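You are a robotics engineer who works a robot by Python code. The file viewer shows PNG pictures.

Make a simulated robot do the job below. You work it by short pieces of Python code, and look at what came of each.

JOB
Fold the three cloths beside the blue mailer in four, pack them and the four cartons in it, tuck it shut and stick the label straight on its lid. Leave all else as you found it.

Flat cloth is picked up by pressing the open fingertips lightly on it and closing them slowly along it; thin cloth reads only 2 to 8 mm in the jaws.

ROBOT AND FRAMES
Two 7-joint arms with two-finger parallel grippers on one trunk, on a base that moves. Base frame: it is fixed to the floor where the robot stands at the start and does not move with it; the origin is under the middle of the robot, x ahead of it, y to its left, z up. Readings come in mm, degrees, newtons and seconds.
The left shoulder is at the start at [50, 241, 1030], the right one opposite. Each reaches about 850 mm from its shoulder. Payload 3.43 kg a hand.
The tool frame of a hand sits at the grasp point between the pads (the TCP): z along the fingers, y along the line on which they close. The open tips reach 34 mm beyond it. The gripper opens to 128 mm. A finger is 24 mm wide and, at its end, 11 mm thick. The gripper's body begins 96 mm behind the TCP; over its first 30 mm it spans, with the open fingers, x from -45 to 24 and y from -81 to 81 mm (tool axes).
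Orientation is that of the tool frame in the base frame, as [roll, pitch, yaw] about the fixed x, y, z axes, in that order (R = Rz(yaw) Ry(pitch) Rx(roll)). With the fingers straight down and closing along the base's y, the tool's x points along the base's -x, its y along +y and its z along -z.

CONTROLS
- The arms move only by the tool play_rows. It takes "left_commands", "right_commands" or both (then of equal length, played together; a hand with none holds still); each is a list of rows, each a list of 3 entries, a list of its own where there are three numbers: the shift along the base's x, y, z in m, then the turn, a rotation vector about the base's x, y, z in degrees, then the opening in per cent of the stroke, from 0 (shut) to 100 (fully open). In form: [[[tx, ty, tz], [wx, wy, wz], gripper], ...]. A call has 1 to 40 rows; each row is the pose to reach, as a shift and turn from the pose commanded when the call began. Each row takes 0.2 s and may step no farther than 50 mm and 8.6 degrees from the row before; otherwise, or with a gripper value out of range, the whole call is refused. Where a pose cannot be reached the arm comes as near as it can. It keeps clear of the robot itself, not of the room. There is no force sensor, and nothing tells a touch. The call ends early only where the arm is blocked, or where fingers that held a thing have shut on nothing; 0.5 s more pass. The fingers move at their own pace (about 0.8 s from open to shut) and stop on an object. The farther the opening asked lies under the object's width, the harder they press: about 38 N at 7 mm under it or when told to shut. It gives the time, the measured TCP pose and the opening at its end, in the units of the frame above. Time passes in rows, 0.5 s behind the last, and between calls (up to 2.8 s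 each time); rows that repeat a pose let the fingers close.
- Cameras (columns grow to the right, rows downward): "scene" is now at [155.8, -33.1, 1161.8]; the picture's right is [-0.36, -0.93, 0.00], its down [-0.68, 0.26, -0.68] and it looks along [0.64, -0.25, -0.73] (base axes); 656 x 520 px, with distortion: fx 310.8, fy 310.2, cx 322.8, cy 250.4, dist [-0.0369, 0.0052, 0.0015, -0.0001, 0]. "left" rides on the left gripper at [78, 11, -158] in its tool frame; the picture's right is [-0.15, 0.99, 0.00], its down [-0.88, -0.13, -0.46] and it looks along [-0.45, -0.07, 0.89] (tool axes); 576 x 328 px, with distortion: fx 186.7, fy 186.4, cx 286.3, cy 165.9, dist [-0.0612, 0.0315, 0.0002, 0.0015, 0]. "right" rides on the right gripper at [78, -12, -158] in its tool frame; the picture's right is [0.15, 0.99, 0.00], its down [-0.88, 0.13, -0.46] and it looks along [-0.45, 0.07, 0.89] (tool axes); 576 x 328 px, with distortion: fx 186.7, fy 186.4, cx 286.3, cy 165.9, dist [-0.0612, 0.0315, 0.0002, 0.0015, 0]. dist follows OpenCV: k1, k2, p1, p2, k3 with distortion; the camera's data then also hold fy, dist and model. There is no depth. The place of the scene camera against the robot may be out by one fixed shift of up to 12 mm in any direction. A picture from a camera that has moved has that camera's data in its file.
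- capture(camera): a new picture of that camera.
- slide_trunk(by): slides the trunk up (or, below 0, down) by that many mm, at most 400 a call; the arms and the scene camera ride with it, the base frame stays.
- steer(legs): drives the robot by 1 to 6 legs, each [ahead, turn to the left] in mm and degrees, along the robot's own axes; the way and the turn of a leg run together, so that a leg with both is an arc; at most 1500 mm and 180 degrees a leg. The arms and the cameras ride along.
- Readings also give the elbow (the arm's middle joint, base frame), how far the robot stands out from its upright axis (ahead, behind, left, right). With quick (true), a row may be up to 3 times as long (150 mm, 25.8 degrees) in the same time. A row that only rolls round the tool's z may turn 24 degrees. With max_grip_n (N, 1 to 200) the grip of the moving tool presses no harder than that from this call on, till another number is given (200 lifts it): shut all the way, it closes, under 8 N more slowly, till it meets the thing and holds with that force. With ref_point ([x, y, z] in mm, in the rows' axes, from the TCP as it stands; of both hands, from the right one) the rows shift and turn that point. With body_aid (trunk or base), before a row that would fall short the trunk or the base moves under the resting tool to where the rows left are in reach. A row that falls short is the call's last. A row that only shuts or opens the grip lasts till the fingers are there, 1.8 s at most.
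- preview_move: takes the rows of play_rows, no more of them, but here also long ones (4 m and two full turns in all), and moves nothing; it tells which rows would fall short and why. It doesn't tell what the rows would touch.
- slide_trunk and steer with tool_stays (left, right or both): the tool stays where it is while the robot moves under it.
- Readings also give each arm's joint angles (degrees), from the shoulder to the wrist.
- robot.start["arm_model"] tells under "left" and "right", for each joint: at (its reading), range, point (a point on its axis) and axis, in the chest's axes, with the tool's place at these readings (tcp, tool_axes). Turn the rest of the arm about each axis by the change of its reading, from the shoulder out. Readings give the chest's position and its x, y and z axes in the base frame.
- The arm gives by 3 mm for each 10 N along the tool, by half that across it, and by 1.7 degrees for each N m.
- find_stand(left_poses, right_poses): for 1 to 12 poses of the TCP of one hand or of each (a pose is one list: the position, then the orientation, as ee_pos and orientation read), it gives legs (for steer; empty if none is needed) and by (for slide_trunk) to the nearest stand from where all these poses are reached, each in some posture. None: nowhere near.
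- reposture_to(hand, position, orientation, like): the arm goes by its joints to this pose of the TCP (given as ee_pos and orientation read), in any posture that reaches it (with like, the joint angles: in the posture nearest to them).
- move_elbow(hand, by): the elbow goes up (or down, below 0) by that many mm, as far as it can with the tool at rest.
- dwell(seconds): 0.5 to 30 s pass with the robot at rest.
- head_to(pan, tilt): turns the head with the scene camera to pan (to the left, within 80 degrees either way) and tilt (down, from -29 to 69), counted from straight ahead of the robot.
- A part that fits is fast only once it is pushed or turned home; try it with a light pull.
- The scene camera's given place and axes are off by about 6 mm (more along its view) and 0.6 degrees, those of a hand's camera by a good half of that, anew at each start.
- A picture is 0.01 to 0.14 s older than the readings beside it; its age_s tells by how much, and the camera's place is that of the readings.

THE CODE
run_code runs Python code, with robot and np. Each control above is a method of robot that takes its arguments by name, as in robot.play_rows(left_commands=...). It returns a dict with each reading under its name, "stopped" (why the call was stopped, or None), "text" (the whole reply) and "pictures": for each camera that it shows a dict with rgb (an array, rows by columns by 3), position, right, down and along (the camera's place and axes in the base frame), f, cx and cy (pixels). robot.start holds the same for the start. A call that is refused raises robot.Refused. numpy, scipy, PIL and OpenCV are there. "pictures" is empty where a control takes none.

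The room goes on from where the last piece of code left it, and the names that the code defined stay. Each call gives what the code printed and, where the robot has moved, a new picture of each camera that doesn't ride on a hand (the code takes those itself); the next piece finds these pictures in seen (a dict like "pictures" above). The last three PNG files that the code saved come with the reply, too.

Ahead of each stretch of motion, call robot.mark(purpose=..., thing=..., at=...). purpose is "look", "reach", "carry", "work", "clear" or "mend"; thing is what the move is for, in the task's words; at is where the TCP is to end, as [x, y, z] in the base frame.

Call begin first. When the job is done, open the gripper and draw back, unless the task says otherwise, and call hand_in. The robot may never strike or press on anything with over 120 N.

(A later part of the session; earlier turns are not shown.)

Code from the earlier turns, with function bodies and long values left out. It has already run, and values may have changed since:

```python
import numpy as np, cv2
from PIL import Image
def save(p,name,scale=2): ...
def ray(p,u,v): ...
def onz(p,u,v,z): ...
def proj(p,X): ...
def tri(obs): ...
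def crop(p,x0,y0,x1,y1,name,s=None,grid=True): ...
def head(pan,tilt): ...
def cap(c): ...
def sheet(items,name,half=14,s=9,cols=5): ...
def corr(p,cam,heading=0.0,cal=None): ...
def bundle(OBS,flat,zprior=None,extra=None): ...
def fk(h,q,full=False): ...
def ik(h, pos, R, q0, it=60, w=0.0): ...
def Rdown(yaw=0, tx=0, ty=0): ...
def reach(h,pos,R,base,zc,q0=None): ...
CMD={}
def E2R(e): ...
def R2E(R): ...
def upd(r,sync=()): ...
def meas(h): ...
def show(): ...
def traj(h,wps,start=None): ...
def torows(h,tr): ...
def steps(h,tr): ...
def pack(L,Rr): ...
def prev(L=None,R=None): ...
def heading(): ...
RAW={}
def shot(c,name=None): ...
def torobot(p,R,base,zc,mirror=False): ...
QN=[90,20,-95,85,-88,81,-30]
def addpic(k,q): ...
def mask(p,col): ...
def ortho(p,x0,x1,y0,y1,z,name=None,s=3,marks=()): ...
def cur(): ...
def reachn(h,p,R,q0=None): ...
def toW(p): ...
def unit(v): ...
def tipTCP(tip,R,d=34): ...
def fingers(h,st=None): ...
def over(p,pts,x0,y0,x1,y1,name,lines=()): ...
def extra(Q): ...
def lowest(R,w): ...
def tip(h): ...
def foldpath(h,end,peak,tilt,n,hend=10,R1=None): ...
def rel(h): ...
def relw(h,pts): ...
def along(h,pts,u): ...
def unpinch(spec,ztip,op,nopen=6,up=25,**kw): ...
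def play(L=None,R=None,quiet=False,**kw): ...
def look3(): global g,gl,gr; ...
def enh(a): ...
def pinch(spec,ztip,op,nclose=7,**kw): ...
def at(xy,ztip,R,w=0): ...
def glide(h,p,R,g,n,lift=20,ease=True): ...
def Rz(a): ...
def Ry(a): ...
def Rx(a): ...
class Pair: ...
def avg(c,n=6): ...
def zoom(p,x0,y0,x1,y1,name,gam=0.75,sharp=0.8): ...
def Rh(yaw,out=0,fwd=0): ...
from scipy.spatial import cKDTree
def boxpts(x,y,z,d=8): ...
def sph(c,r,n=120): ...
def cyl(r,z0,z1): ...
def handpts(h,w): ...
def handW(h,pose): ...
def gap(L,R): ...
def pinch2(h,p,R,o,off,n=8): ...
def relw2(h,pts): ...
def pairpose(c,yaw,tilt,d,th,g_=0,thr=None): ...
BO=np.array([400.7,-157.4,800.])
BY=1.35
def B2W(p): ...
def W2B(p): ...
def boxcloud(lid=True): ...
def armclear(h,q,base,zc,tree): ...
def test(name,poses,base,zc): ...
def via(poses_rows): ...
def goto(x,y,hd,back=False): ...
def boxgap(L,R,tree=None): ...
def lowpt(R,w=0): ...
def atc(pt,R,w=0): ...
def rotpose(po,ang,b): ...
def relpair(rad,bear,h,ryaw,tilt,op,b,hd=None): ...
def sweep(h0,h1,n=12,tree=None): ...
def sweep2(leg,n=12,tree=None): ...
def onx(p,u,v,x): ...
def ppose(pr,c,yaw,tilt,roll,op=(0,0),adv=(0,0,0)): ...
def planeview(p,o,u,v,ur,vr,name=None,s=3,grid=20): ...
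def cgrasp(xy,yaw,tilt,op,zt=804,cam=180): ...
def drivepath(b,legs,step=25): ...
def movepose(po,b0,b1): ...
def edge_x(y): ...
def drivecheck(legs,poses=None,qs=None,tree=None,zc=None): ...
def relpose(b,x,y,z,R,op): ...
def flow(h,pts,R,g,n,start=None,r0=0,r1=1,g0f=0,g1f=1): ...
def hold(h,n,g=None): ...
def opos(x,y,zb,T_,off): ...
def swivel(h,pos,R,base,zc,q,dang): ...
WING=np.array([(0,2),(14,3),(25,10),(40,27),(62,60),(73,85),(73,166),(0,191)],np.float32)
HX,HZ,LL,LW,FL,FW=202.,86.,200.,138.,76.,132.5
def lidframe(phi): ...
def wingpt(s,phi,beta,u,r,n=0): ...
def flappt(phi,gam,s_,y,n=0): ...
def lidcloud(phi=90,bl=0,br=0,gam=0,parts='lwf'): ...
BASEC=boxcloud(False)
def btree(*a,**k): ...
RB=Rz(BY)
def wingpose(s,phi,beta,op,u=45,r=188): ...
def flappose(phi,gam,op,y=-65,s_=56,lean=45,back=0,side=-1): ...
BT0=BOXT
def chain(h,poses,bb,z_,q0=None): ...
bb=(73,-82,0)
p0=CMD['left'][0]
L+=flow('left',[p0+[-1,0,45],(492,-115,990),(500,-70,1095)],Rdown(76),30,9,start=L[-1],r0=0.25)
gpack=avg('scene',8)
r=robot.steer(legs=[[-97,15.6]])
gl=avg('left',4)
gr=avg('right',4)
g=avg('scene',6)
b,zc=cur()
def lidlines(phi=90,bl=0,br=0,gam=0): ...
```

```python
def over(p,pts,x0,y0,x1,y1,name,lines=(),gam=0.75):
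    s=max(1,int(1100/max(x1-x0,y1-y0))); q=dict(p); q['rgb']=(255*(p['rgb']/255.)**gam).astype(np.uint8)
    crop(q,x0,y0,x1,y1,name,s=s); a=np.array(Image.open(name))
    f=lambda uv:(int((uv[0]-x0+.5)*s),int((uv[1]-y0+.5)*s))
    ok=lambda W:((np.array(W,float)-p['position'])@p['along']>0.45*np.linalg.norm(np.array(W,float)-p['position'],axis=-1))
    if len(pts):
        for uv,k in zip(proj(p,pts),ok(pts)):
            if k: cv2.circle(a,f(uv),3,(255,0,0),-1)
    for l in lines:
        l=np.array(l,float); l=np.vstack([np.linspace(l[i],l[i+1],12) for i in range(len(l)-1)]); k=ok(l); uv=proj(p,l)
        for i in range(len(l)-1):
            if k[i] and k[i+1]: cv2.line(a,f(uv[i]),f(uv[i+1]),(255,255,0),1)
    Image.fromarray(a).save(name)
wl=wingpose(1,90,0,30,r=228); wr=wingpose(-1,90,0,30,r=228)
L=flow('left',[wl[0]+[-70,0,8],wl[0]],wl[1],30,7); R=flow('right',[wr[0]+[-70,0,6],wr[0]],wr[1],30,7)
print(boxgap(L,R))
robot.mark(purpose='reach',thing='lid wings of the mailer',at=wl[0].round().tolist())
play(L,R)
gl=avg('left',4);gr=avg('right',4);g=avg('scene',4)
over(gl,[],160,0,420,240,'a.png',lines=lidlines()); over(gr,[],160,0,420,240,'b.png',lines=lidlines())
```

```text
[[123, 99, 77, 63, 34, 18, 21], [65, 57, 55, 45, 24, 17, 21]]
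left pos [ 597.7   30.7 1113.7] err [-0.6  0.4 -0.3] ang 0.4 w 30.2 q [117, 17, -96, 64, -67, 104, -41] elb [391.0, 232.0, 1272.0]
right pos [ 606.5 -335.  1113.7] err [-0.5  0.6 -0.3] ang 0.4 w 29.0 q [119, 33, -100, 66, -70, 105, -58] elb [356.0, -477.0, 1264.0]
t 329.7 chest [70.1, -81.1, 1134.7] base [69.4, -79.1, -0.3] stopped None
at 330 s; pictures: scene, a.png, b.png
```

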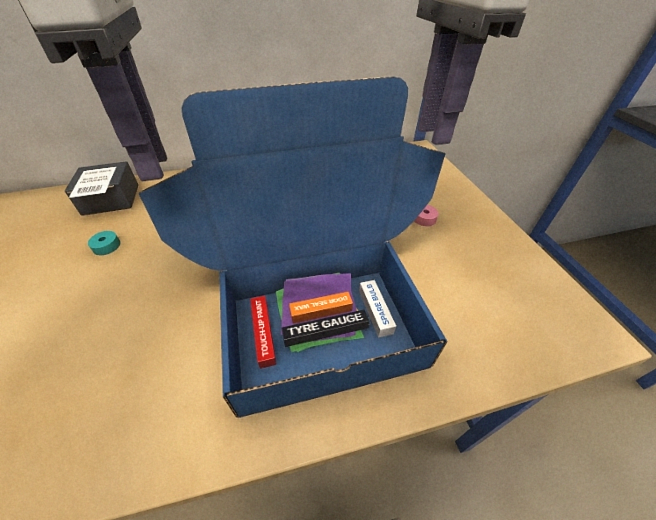

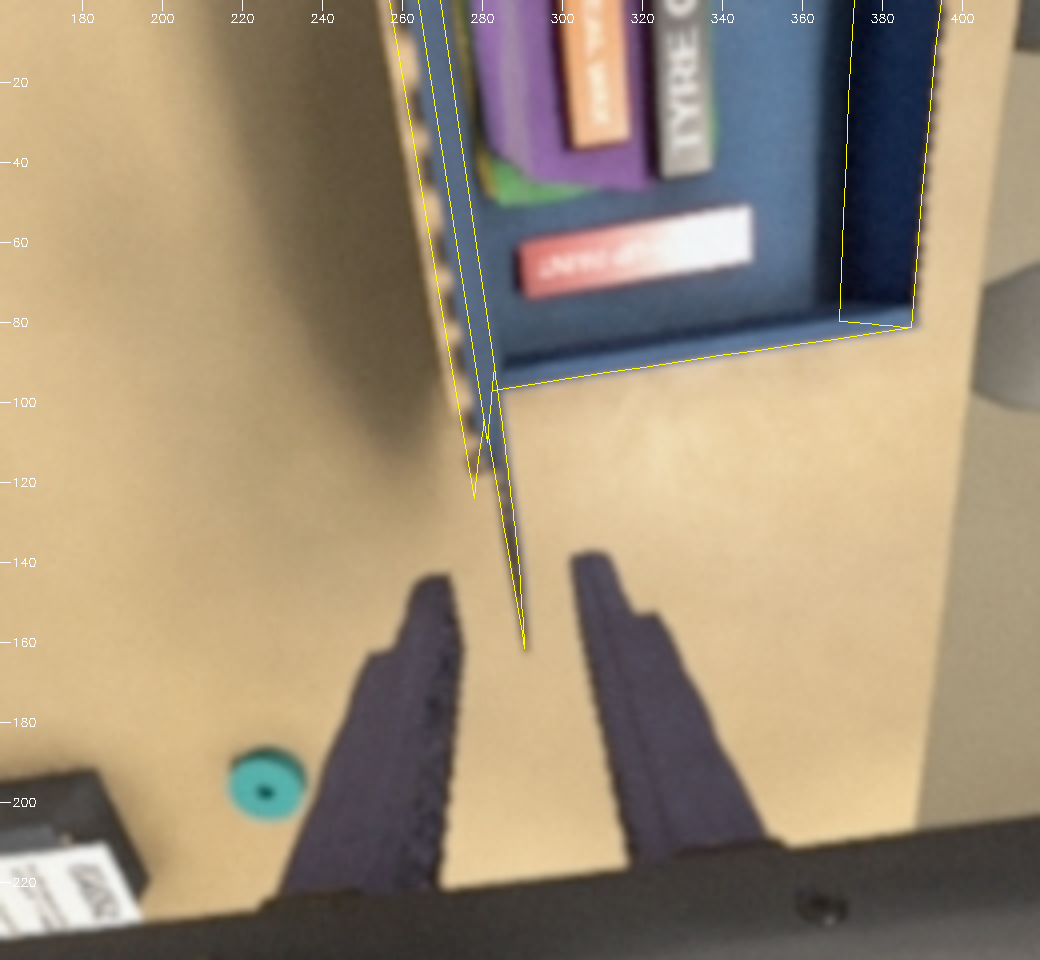

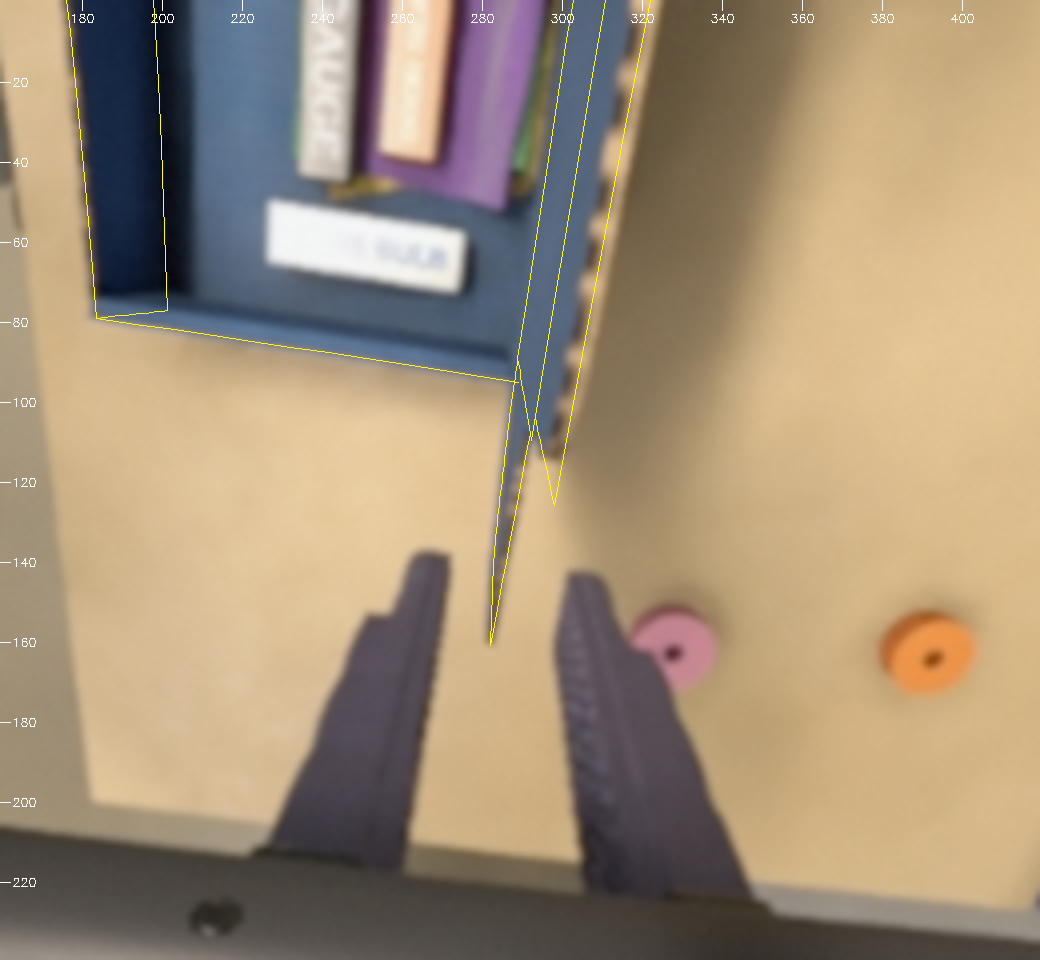

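```python
L=[wingpose(1,90,0,o,r=r_) for r_,o in((214,22),(200,14),(189,6),(188,6),(188,6))]
R=[wingpose(-1,90,0,o,r=r_) for r_,o in((214,22),(200,14),(189,6),(188,6),(188,6))]
bs=[4,11]+list(np.linspace(19,124,14))+[130]
L+=[wingpose(1,90,be,6) for be in bs]; R+=[wingpose(-1,90,be,6) for be in bs]
print(gap(L,R)[-5:])
robot.mark(purpose='work',thing='lid wings of the mailer',at=L[-1][0].round().tolist())
play(L,R,max_grip_n=20)
gl=avg('left',4);gr=avg('right',4);g=avg('scene',4)
over(g,[],100,40,520,440,'a.png',lines=lidlines(90,125,125))
over(gl,[],160,0,420,240,'b.png',lines=lidlines(90,125,125)); over(gr,[],160,0,420,240,'c.png',lines=lidlines(90,125,125))
```

```text
[101, 87, 77, 71, 69]
NOTE ['stopped in row 12 (right hand): the held thing left the tool; the commanded pose is now the measured one']
STOPPED stopped in row 12 (right hand): the held thing left the tool; the commanded pose is now the measured one
left pos [ 564.    13.8 1074.4] err [0. 0. 0.] ang 0.0 w 5.7 q [119, 21, -102, 78, -63, 95, 16] elb [383.0, 251.0, 1275.0]
right pos [ 573.2 -321.6 1074.1] err [0. 0. 0.] ang 0.0 w 6.3 q [121, 39, -105, 82, -67, 98, -1] elb [339.0, -502.0, 1259.0]
t 332.4 chest [70.2, -81.3, 1134.1] base [69.4, -79.1, -0.3] stopped stopped in row 12 (right hand): the held thing left the tool; the commanded pose is now the measured one
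at 333 s; pictures: scene, a.png, b.png, c.png
```

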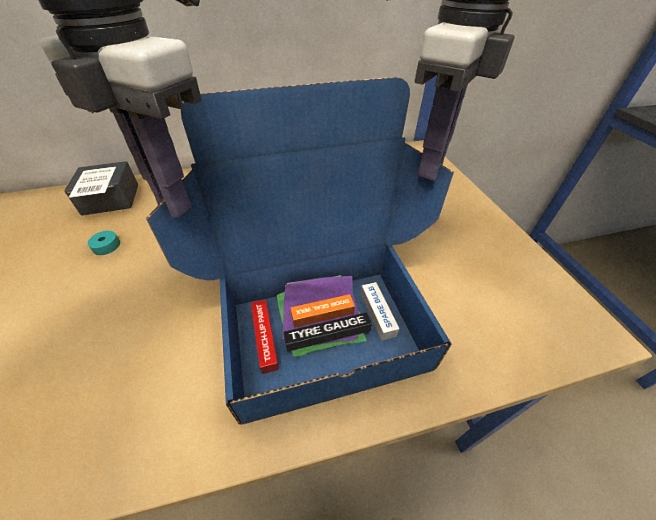

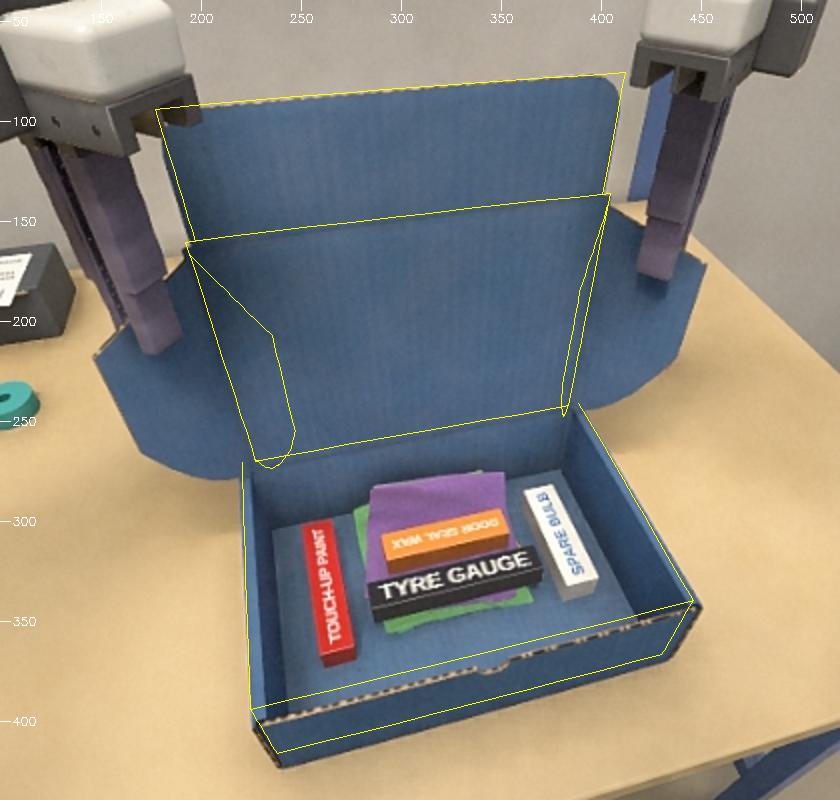

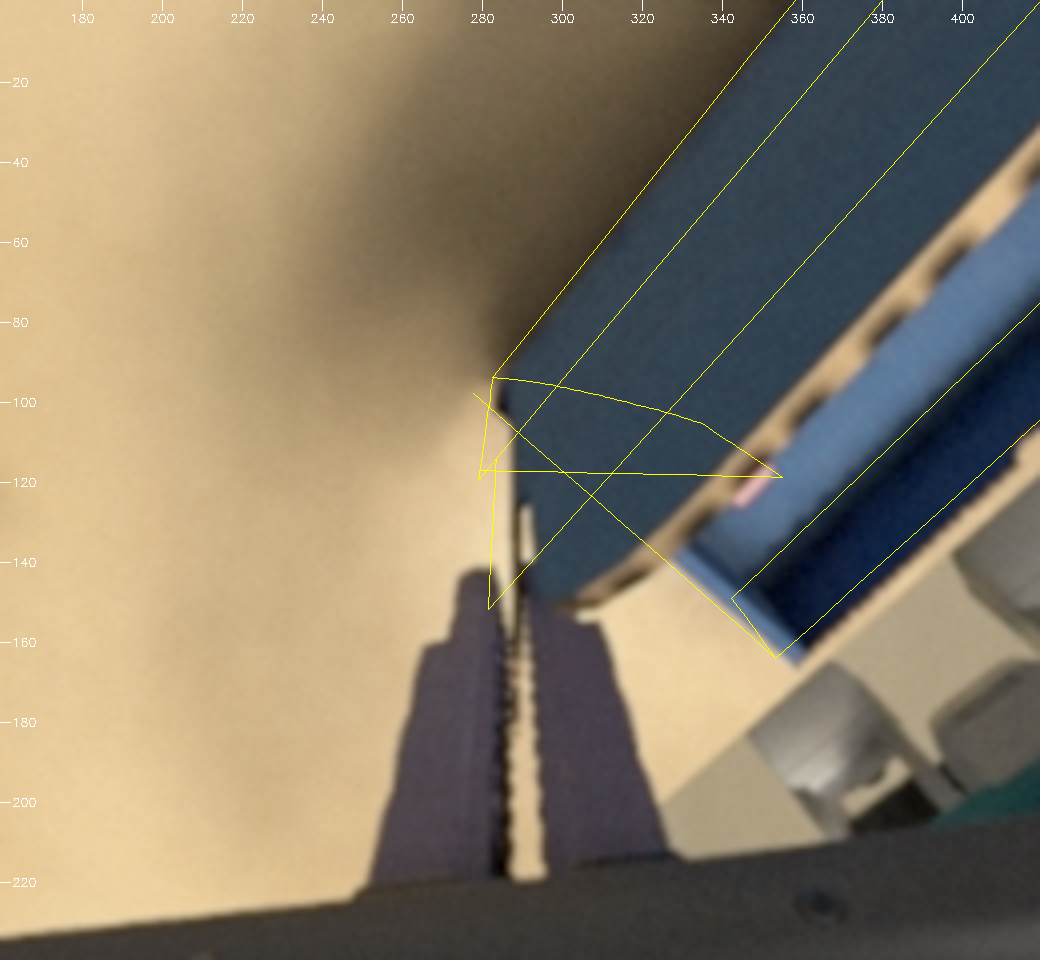

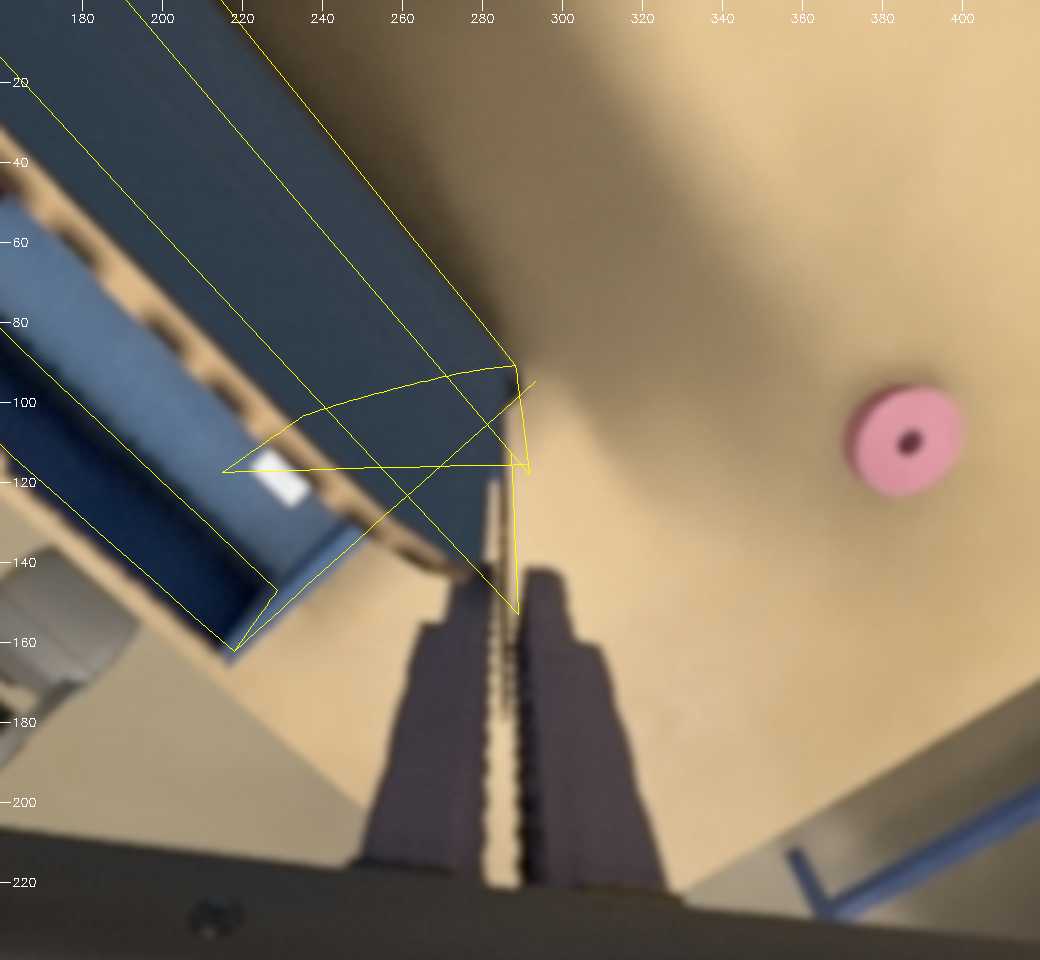

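```python
print(BO,BY)
BO0=np.array(BO,float).copy(); BY0=BY
def setbox(dx,dy,dyaw):
    global BO,BY,RB,BASEC
    BY=BY0+dyaw; BO=BO0+[dx,dy,0]; RB=Rz(BY); BASEC=boxcloud(False)
def samp(p,W,blur=0.8):
    uv=np.array(proj(p,W),np.float32); im=cv2.GaussianBlur(p['rgb'].astype(np.float32),(0,0),blur)
    return cv2.remap(im,uv[:,0][None],uv[:,1][None],cv2.INTER_LINEAR)[0]
def gridp(xs,ys,zs): return np.array(np.meshgrid(xs,ys,zs)).reshape(3,-1).T
FEAT=np.vstack([gridp([0],np.arange(-158,159,2.),np.arange(-8,9,2.)),gridp([0],np.r_[-158:-139:1.,140:159:1.],np.arange(0,80,2.)),gridp(np.arange(10,150,3.),np.r_[-158:-143:1.,144:159:1.],[85])])
REFC=samp(RAW['c0'],FEAT@Rz(BY0).T+BO0)
def fitbox(p,x0=(0,0,0),mask=None):
    from scipy.optimize import least_squares
    nrm=lambda c:(c[:,0]-c[:,2])/(c.sum(1)+20)
    m=np.ones(len(FEAT),bool) if mask is None else mask(FEAT)
    for bl in (3,1.5,0.8):
        ref=nrm(samp(RAW['c0'],FEAT[m]@Rz(BY0).T+BO0,bl))
        f=lambda v:nrm(samp(p,FEAT[m]@Rz(BY0+v[2]/3).T+BO0+[v[0],v[1],0],bl))-ref
        def jac(v): return np.column_stack([(f(v+0.5*e)-f(v-0.5*e)) for e in np.eye(3)])
        s=least_squares(f,np.array(x0,float)*[1,1,3],jac=jac,loss='soft_l1',f_scale=0.03); x0=s.x/[1,1,3]
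    return x0.round(2),round(float(np.sqrt((s.fun**2).mean())),4)
v,e_=fitbox(g,(-8,0,0)); print(v,e_); setbox(*v)
for h,s in(('left',1),('right',-1)):
    R_=RB.T@CMD[h][1]; d=-R_[:,0]; print(h,np.degrees(np.arctan2(-d[0],s*d[1])),W2B(CMD[h][0][None]).round(1))
over(g,[],100,40,520,440,'a.png',lines=lidlines(90,45,45))
over(gl,[],200,60,380,220,'b.png',lines=lidlines(90,45,45)); over(gr,[],200,60,380,220,'c.png',lines=lidlines(90,45,45))
```

```text
[ 400.7 -157.4  800. ] 1.35
[-7.83 -3.77  0.94] 0.0094
left 48.010000000000005 [[178.  168.  274.4]]
right 49.99000000000001 [[ 173.8 -167.5  274.1]]
at 333 s; pictures: a.png, b.png, c.png
```

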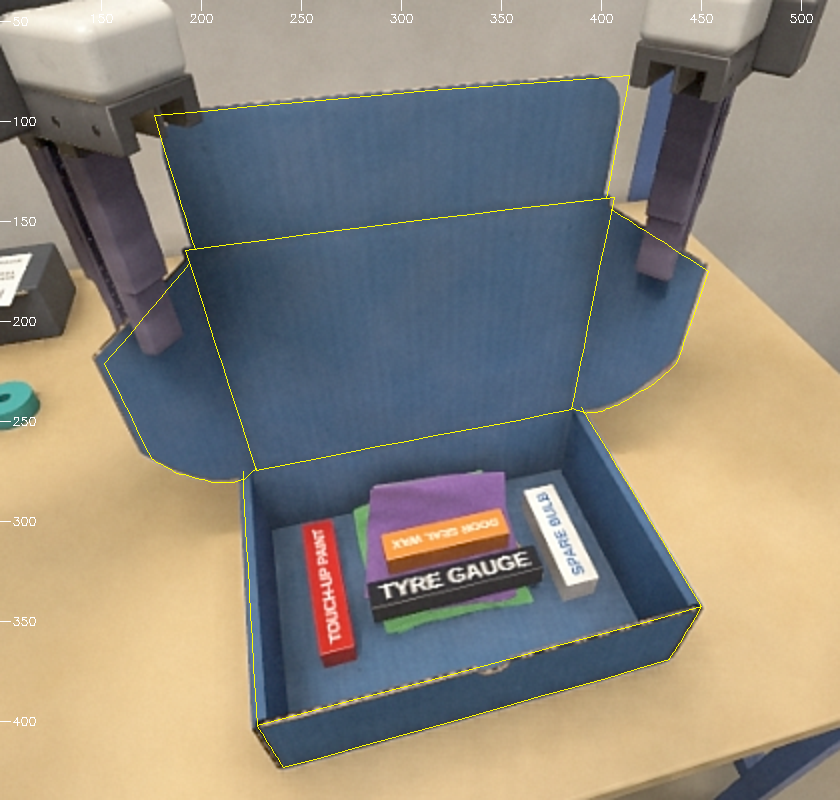

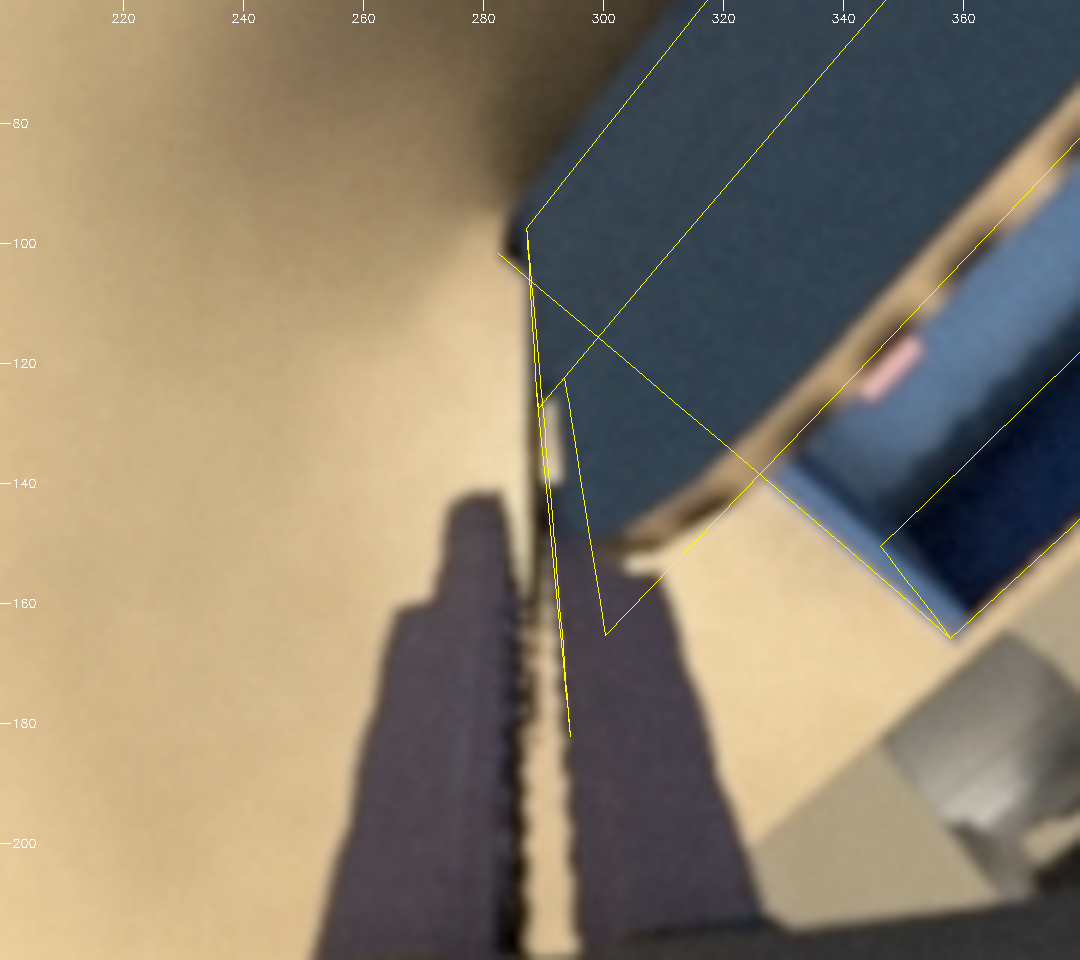

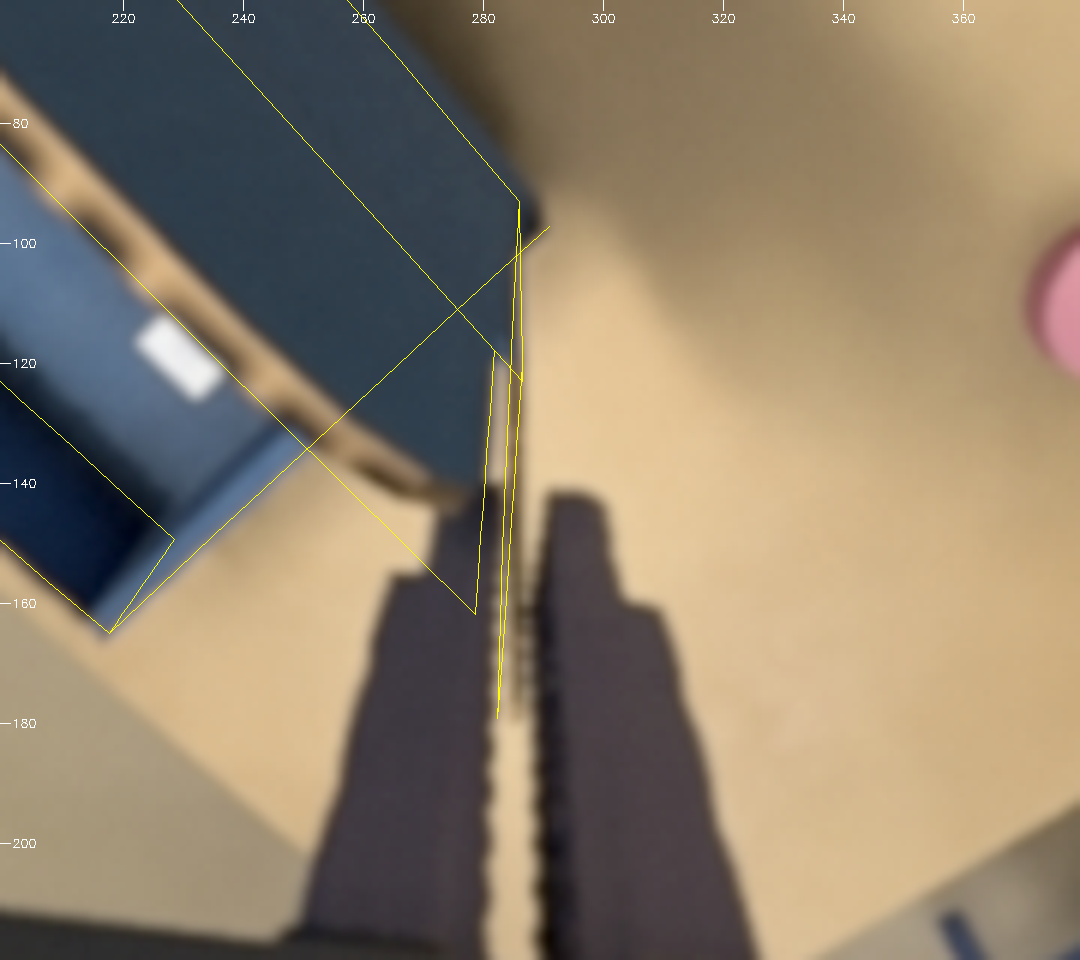

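```python
setbox(0,0,0)
bs=[49,49,49]+list(np.linspace(56,120,9))+[125]
L=[wingpose(1,90,be,0) for be in bs]; R=[wingpose(-1,90,be,0) for be in bs]
robot.mark(purpose='work',thing='lid wings of the mailer',at=L[-1][0].round().tolist())
play(L,R,max_grip_n=14)
gl=avg('left',4);gr=avg('right',4);g=avg('scene',4)
v,e_=fitbox(g,(-4,0,0)); print(v,e_)
over(g,[],100,40,520,440,'a.png',lines=lidlines(90,125,125))
over(gl,[],160,0,420,240,'b.png',lines=lidlines(90,125,125)); over(gr,[],160,0,420,240,'c.png',lines=lidlines(90,125,125))
```

```text
left pos [ 563.4  -39.5 1073.8] err [ 0.3  1.9 -0.2] ang 0.7 w 2.1 q [124, 10, -111, 72, -54, 89, 92] elb [379.0, 197.0, 1303.0]
right pos [ 568.5 -266.5 1074.1] err [ 0.1 -0.8  0.1] ang 0.5 w 2.3 q [125, 31, -112, 82, -60, 93, 80] elb [347.0, -468.0, 1287.0]
t 335.7 chest [70.2, -81.0, 1134.1] base [69.4, -79.1, -0.3] stopped None
[-4.26 -4.85  0.69] 0.0093
at 336 s; pictures: scene, a.png, b.png, c.png
```

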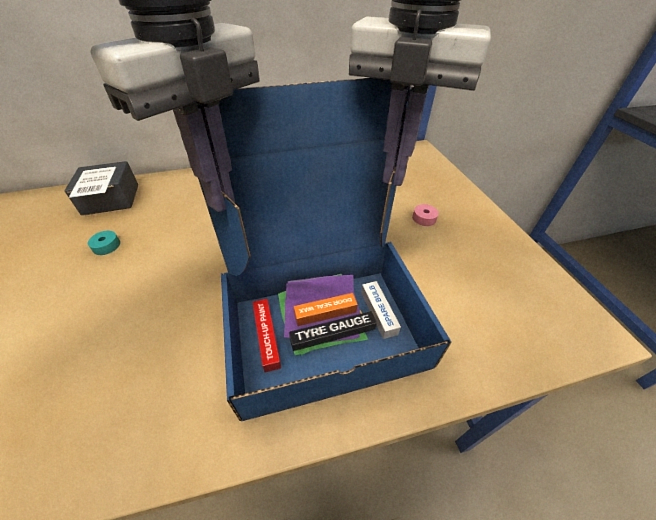

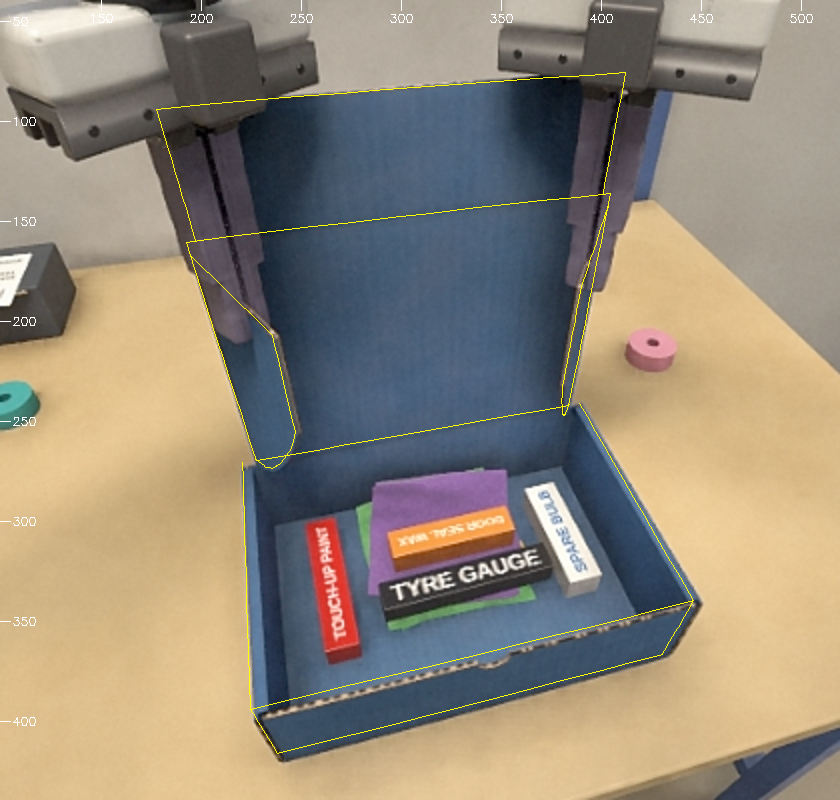

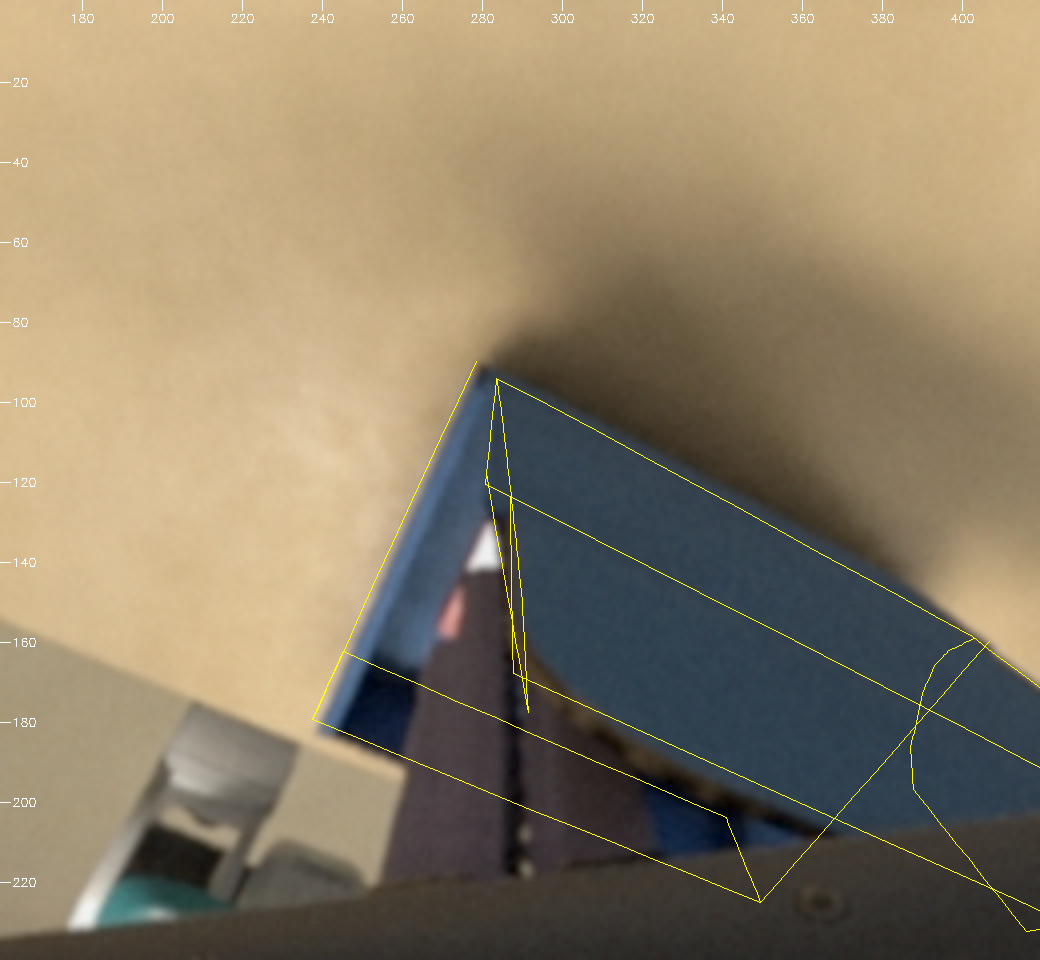

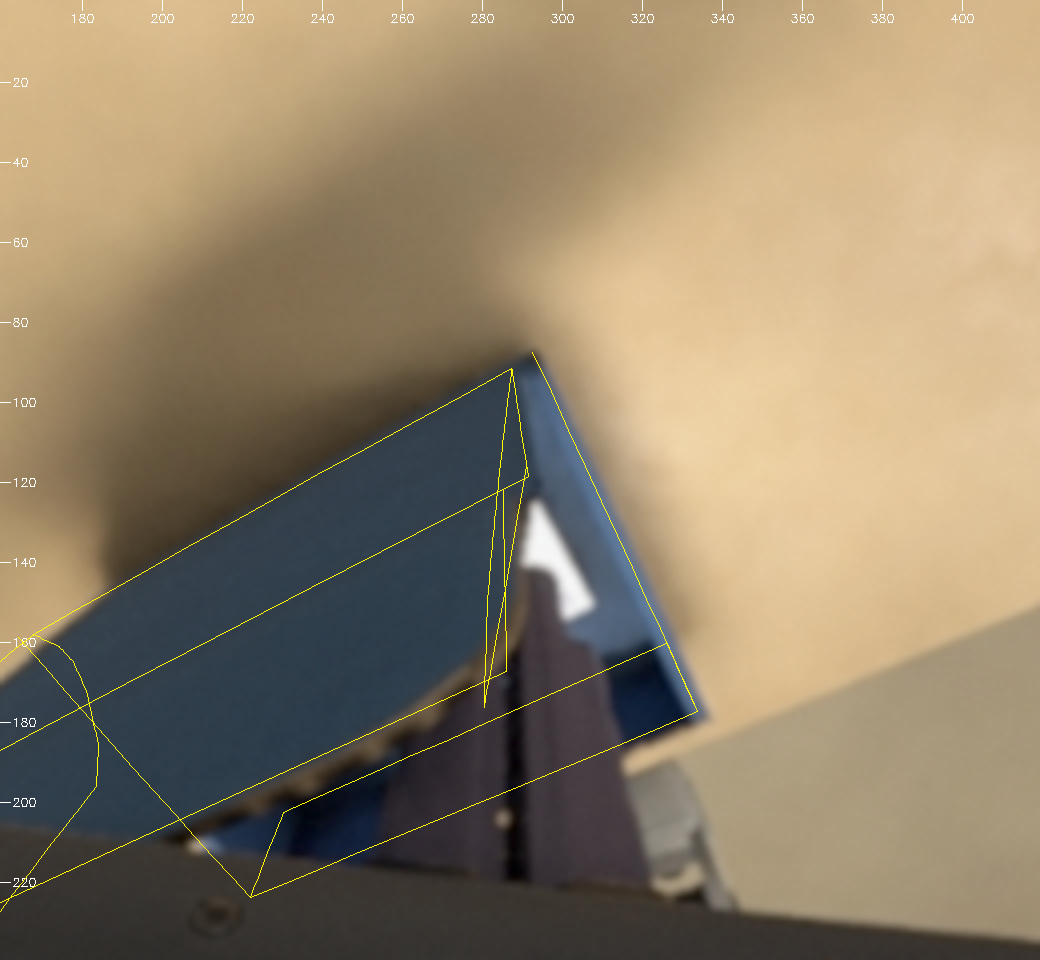

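```python
seq=[(122,6),(118,16),(114,24),(112,24)]
L=[wingpose(1,90,be,o) for be,o in seq]; R=[wingpose(-1,90,be,o) for be,o in seq]
robot.mark(purpose='clear',thing='lid wings of the mailer',at=L[-1][0].round().tolist())
play(L,R)
gl=avg('left',4);gr=avg('right',4);g=avg('scene',4)
v,e_=fitbox(g,v); print(v,e_); setbox(*v)
over(g,[],140,100,460,320,'a.png',lines=lidlines(90,100,100))
over(gl,[],160,0,420,240,'b.png',lines=lidlines(90,100,100)); over(gr,[],160,0,420,240,'c.png',lines=lidlines(90,100,100))
```

```text
left pos [ 557.5  -32.1 1073.9] err [-0.6  0.4 -0.1] ang 0.2 w 24.6 q [124, 13, -109, 75, -56, 90, 80] elb [379.0, 209.0, 1300.0]
right pos [ 563.6 -274.8 1073.7] err [-0.2 -0.1 -0.3] ang 0.2 w 24.6 q [125, 33, -110, 84, -62, 94, 67] elb [344.0, -478.0, 1281.0]
t 337.0 chest [70.1, -81.1, 1134.1] base [69.4, -79.1, -0.3] stopped None
[-4.17 -5.06  0.64] 0.0095
at 337 s; pictures: scene, a.png, b.png, c.png
```

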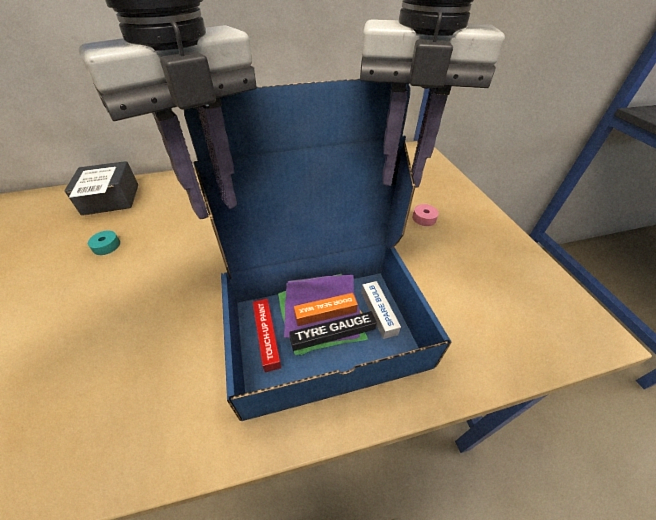

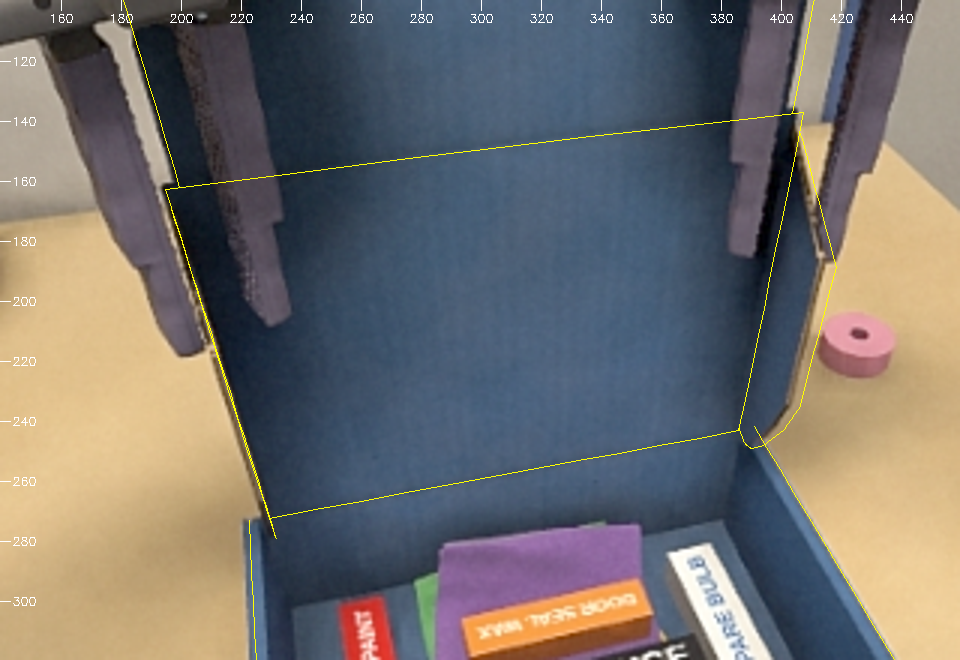

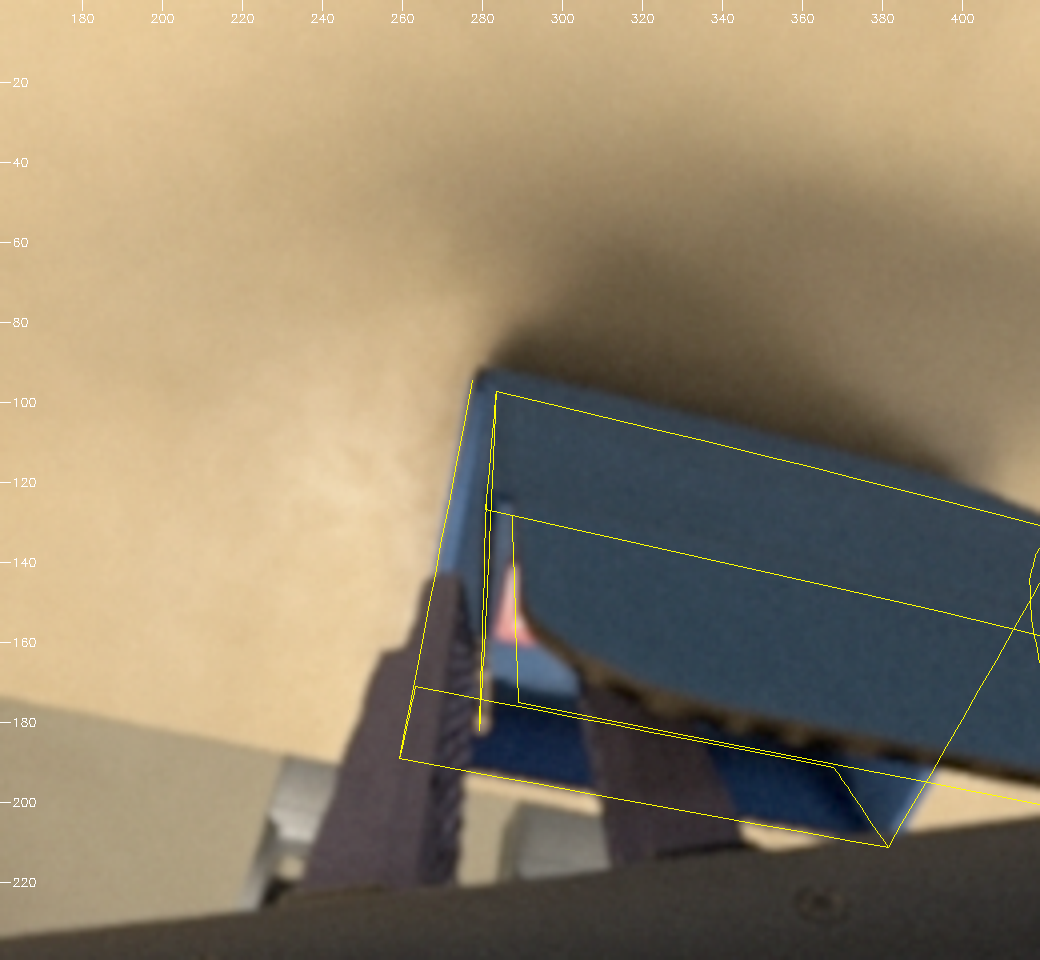

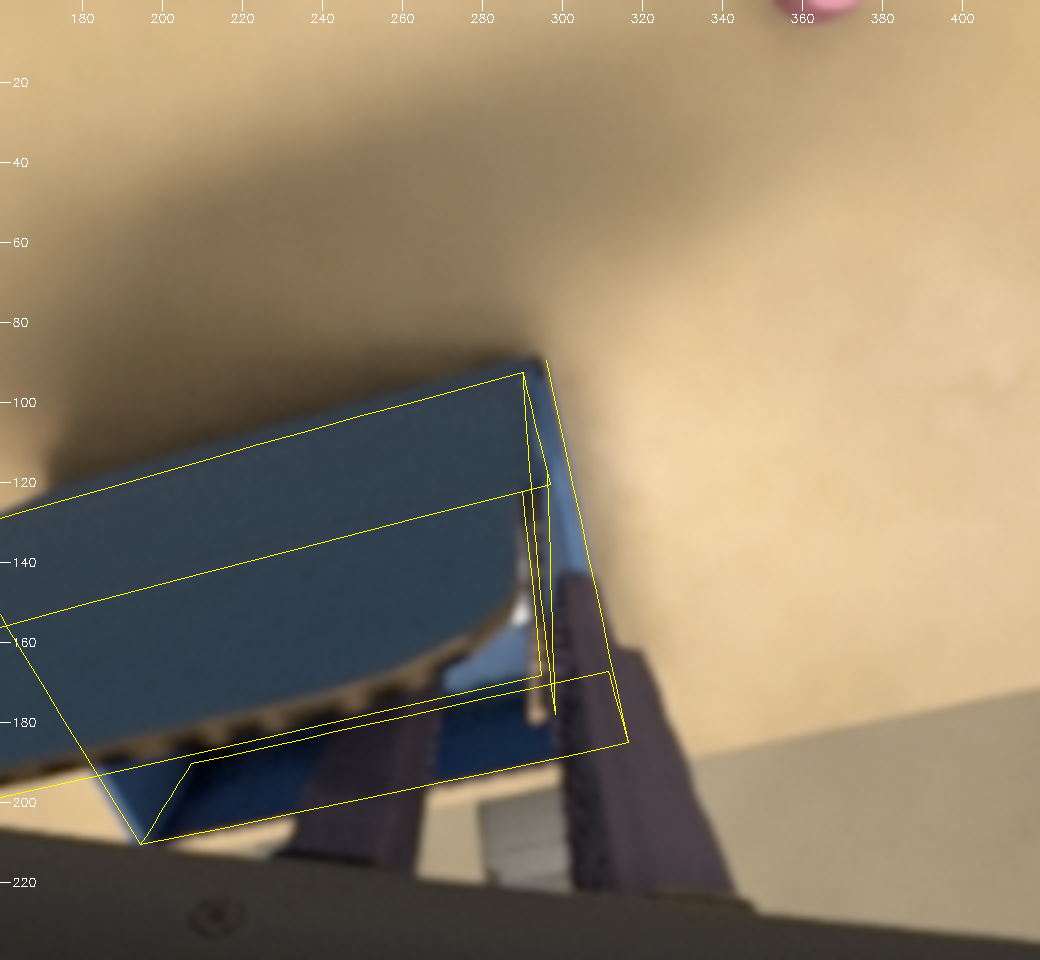

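```python
setbox(0,0,0)
seq=[(109,36),(106,46),(106,46)]
L=[wingpose(1,90,be,o) for be,o in seq]; R=[wingpose(-1,90,be,o) for be,o in seq]
play(L,R)
gl=avg('left',4);gr=avg('right',4);g=avg('scene',4)
v,e_=fitbox(g,v); print(v,e_); setbox(*v)
over(g,[],140,100,460,320,'a.png',lines=lidlines(90,90,90))
over(gl,[],220,70,360,210,'b.png',lines=lidlines(90,90,90)); over(gr,[],220,70,360,210,'c.png',lines=lidlines(90,90,90))
```

```text
left pos [ 556.5  -28.1 1073.9] err [ 0.1 -0.  -0.1] ang 0.3 w 45.6 q [124, 14, -108, 76, -57, 90, 75] elb [380.0, 214.0, 1298.0]
right pos [ 562.3 -279.2 1074.2] err [-0.1  0.   0.2] ang 0.3 w 45.8 q [124, 34, -109, 84, -63, 94, 61] elb [343.0, -482.0, 1279.0]
t 338.2 chest [70.2, -81.1, 1134.1] base [69.4, -79.1, -0.3] stopped None
[-4.22 -5.09  0.67] 0.0099
at 338 s; pictures: scene, a.png, b.png, c.png
```

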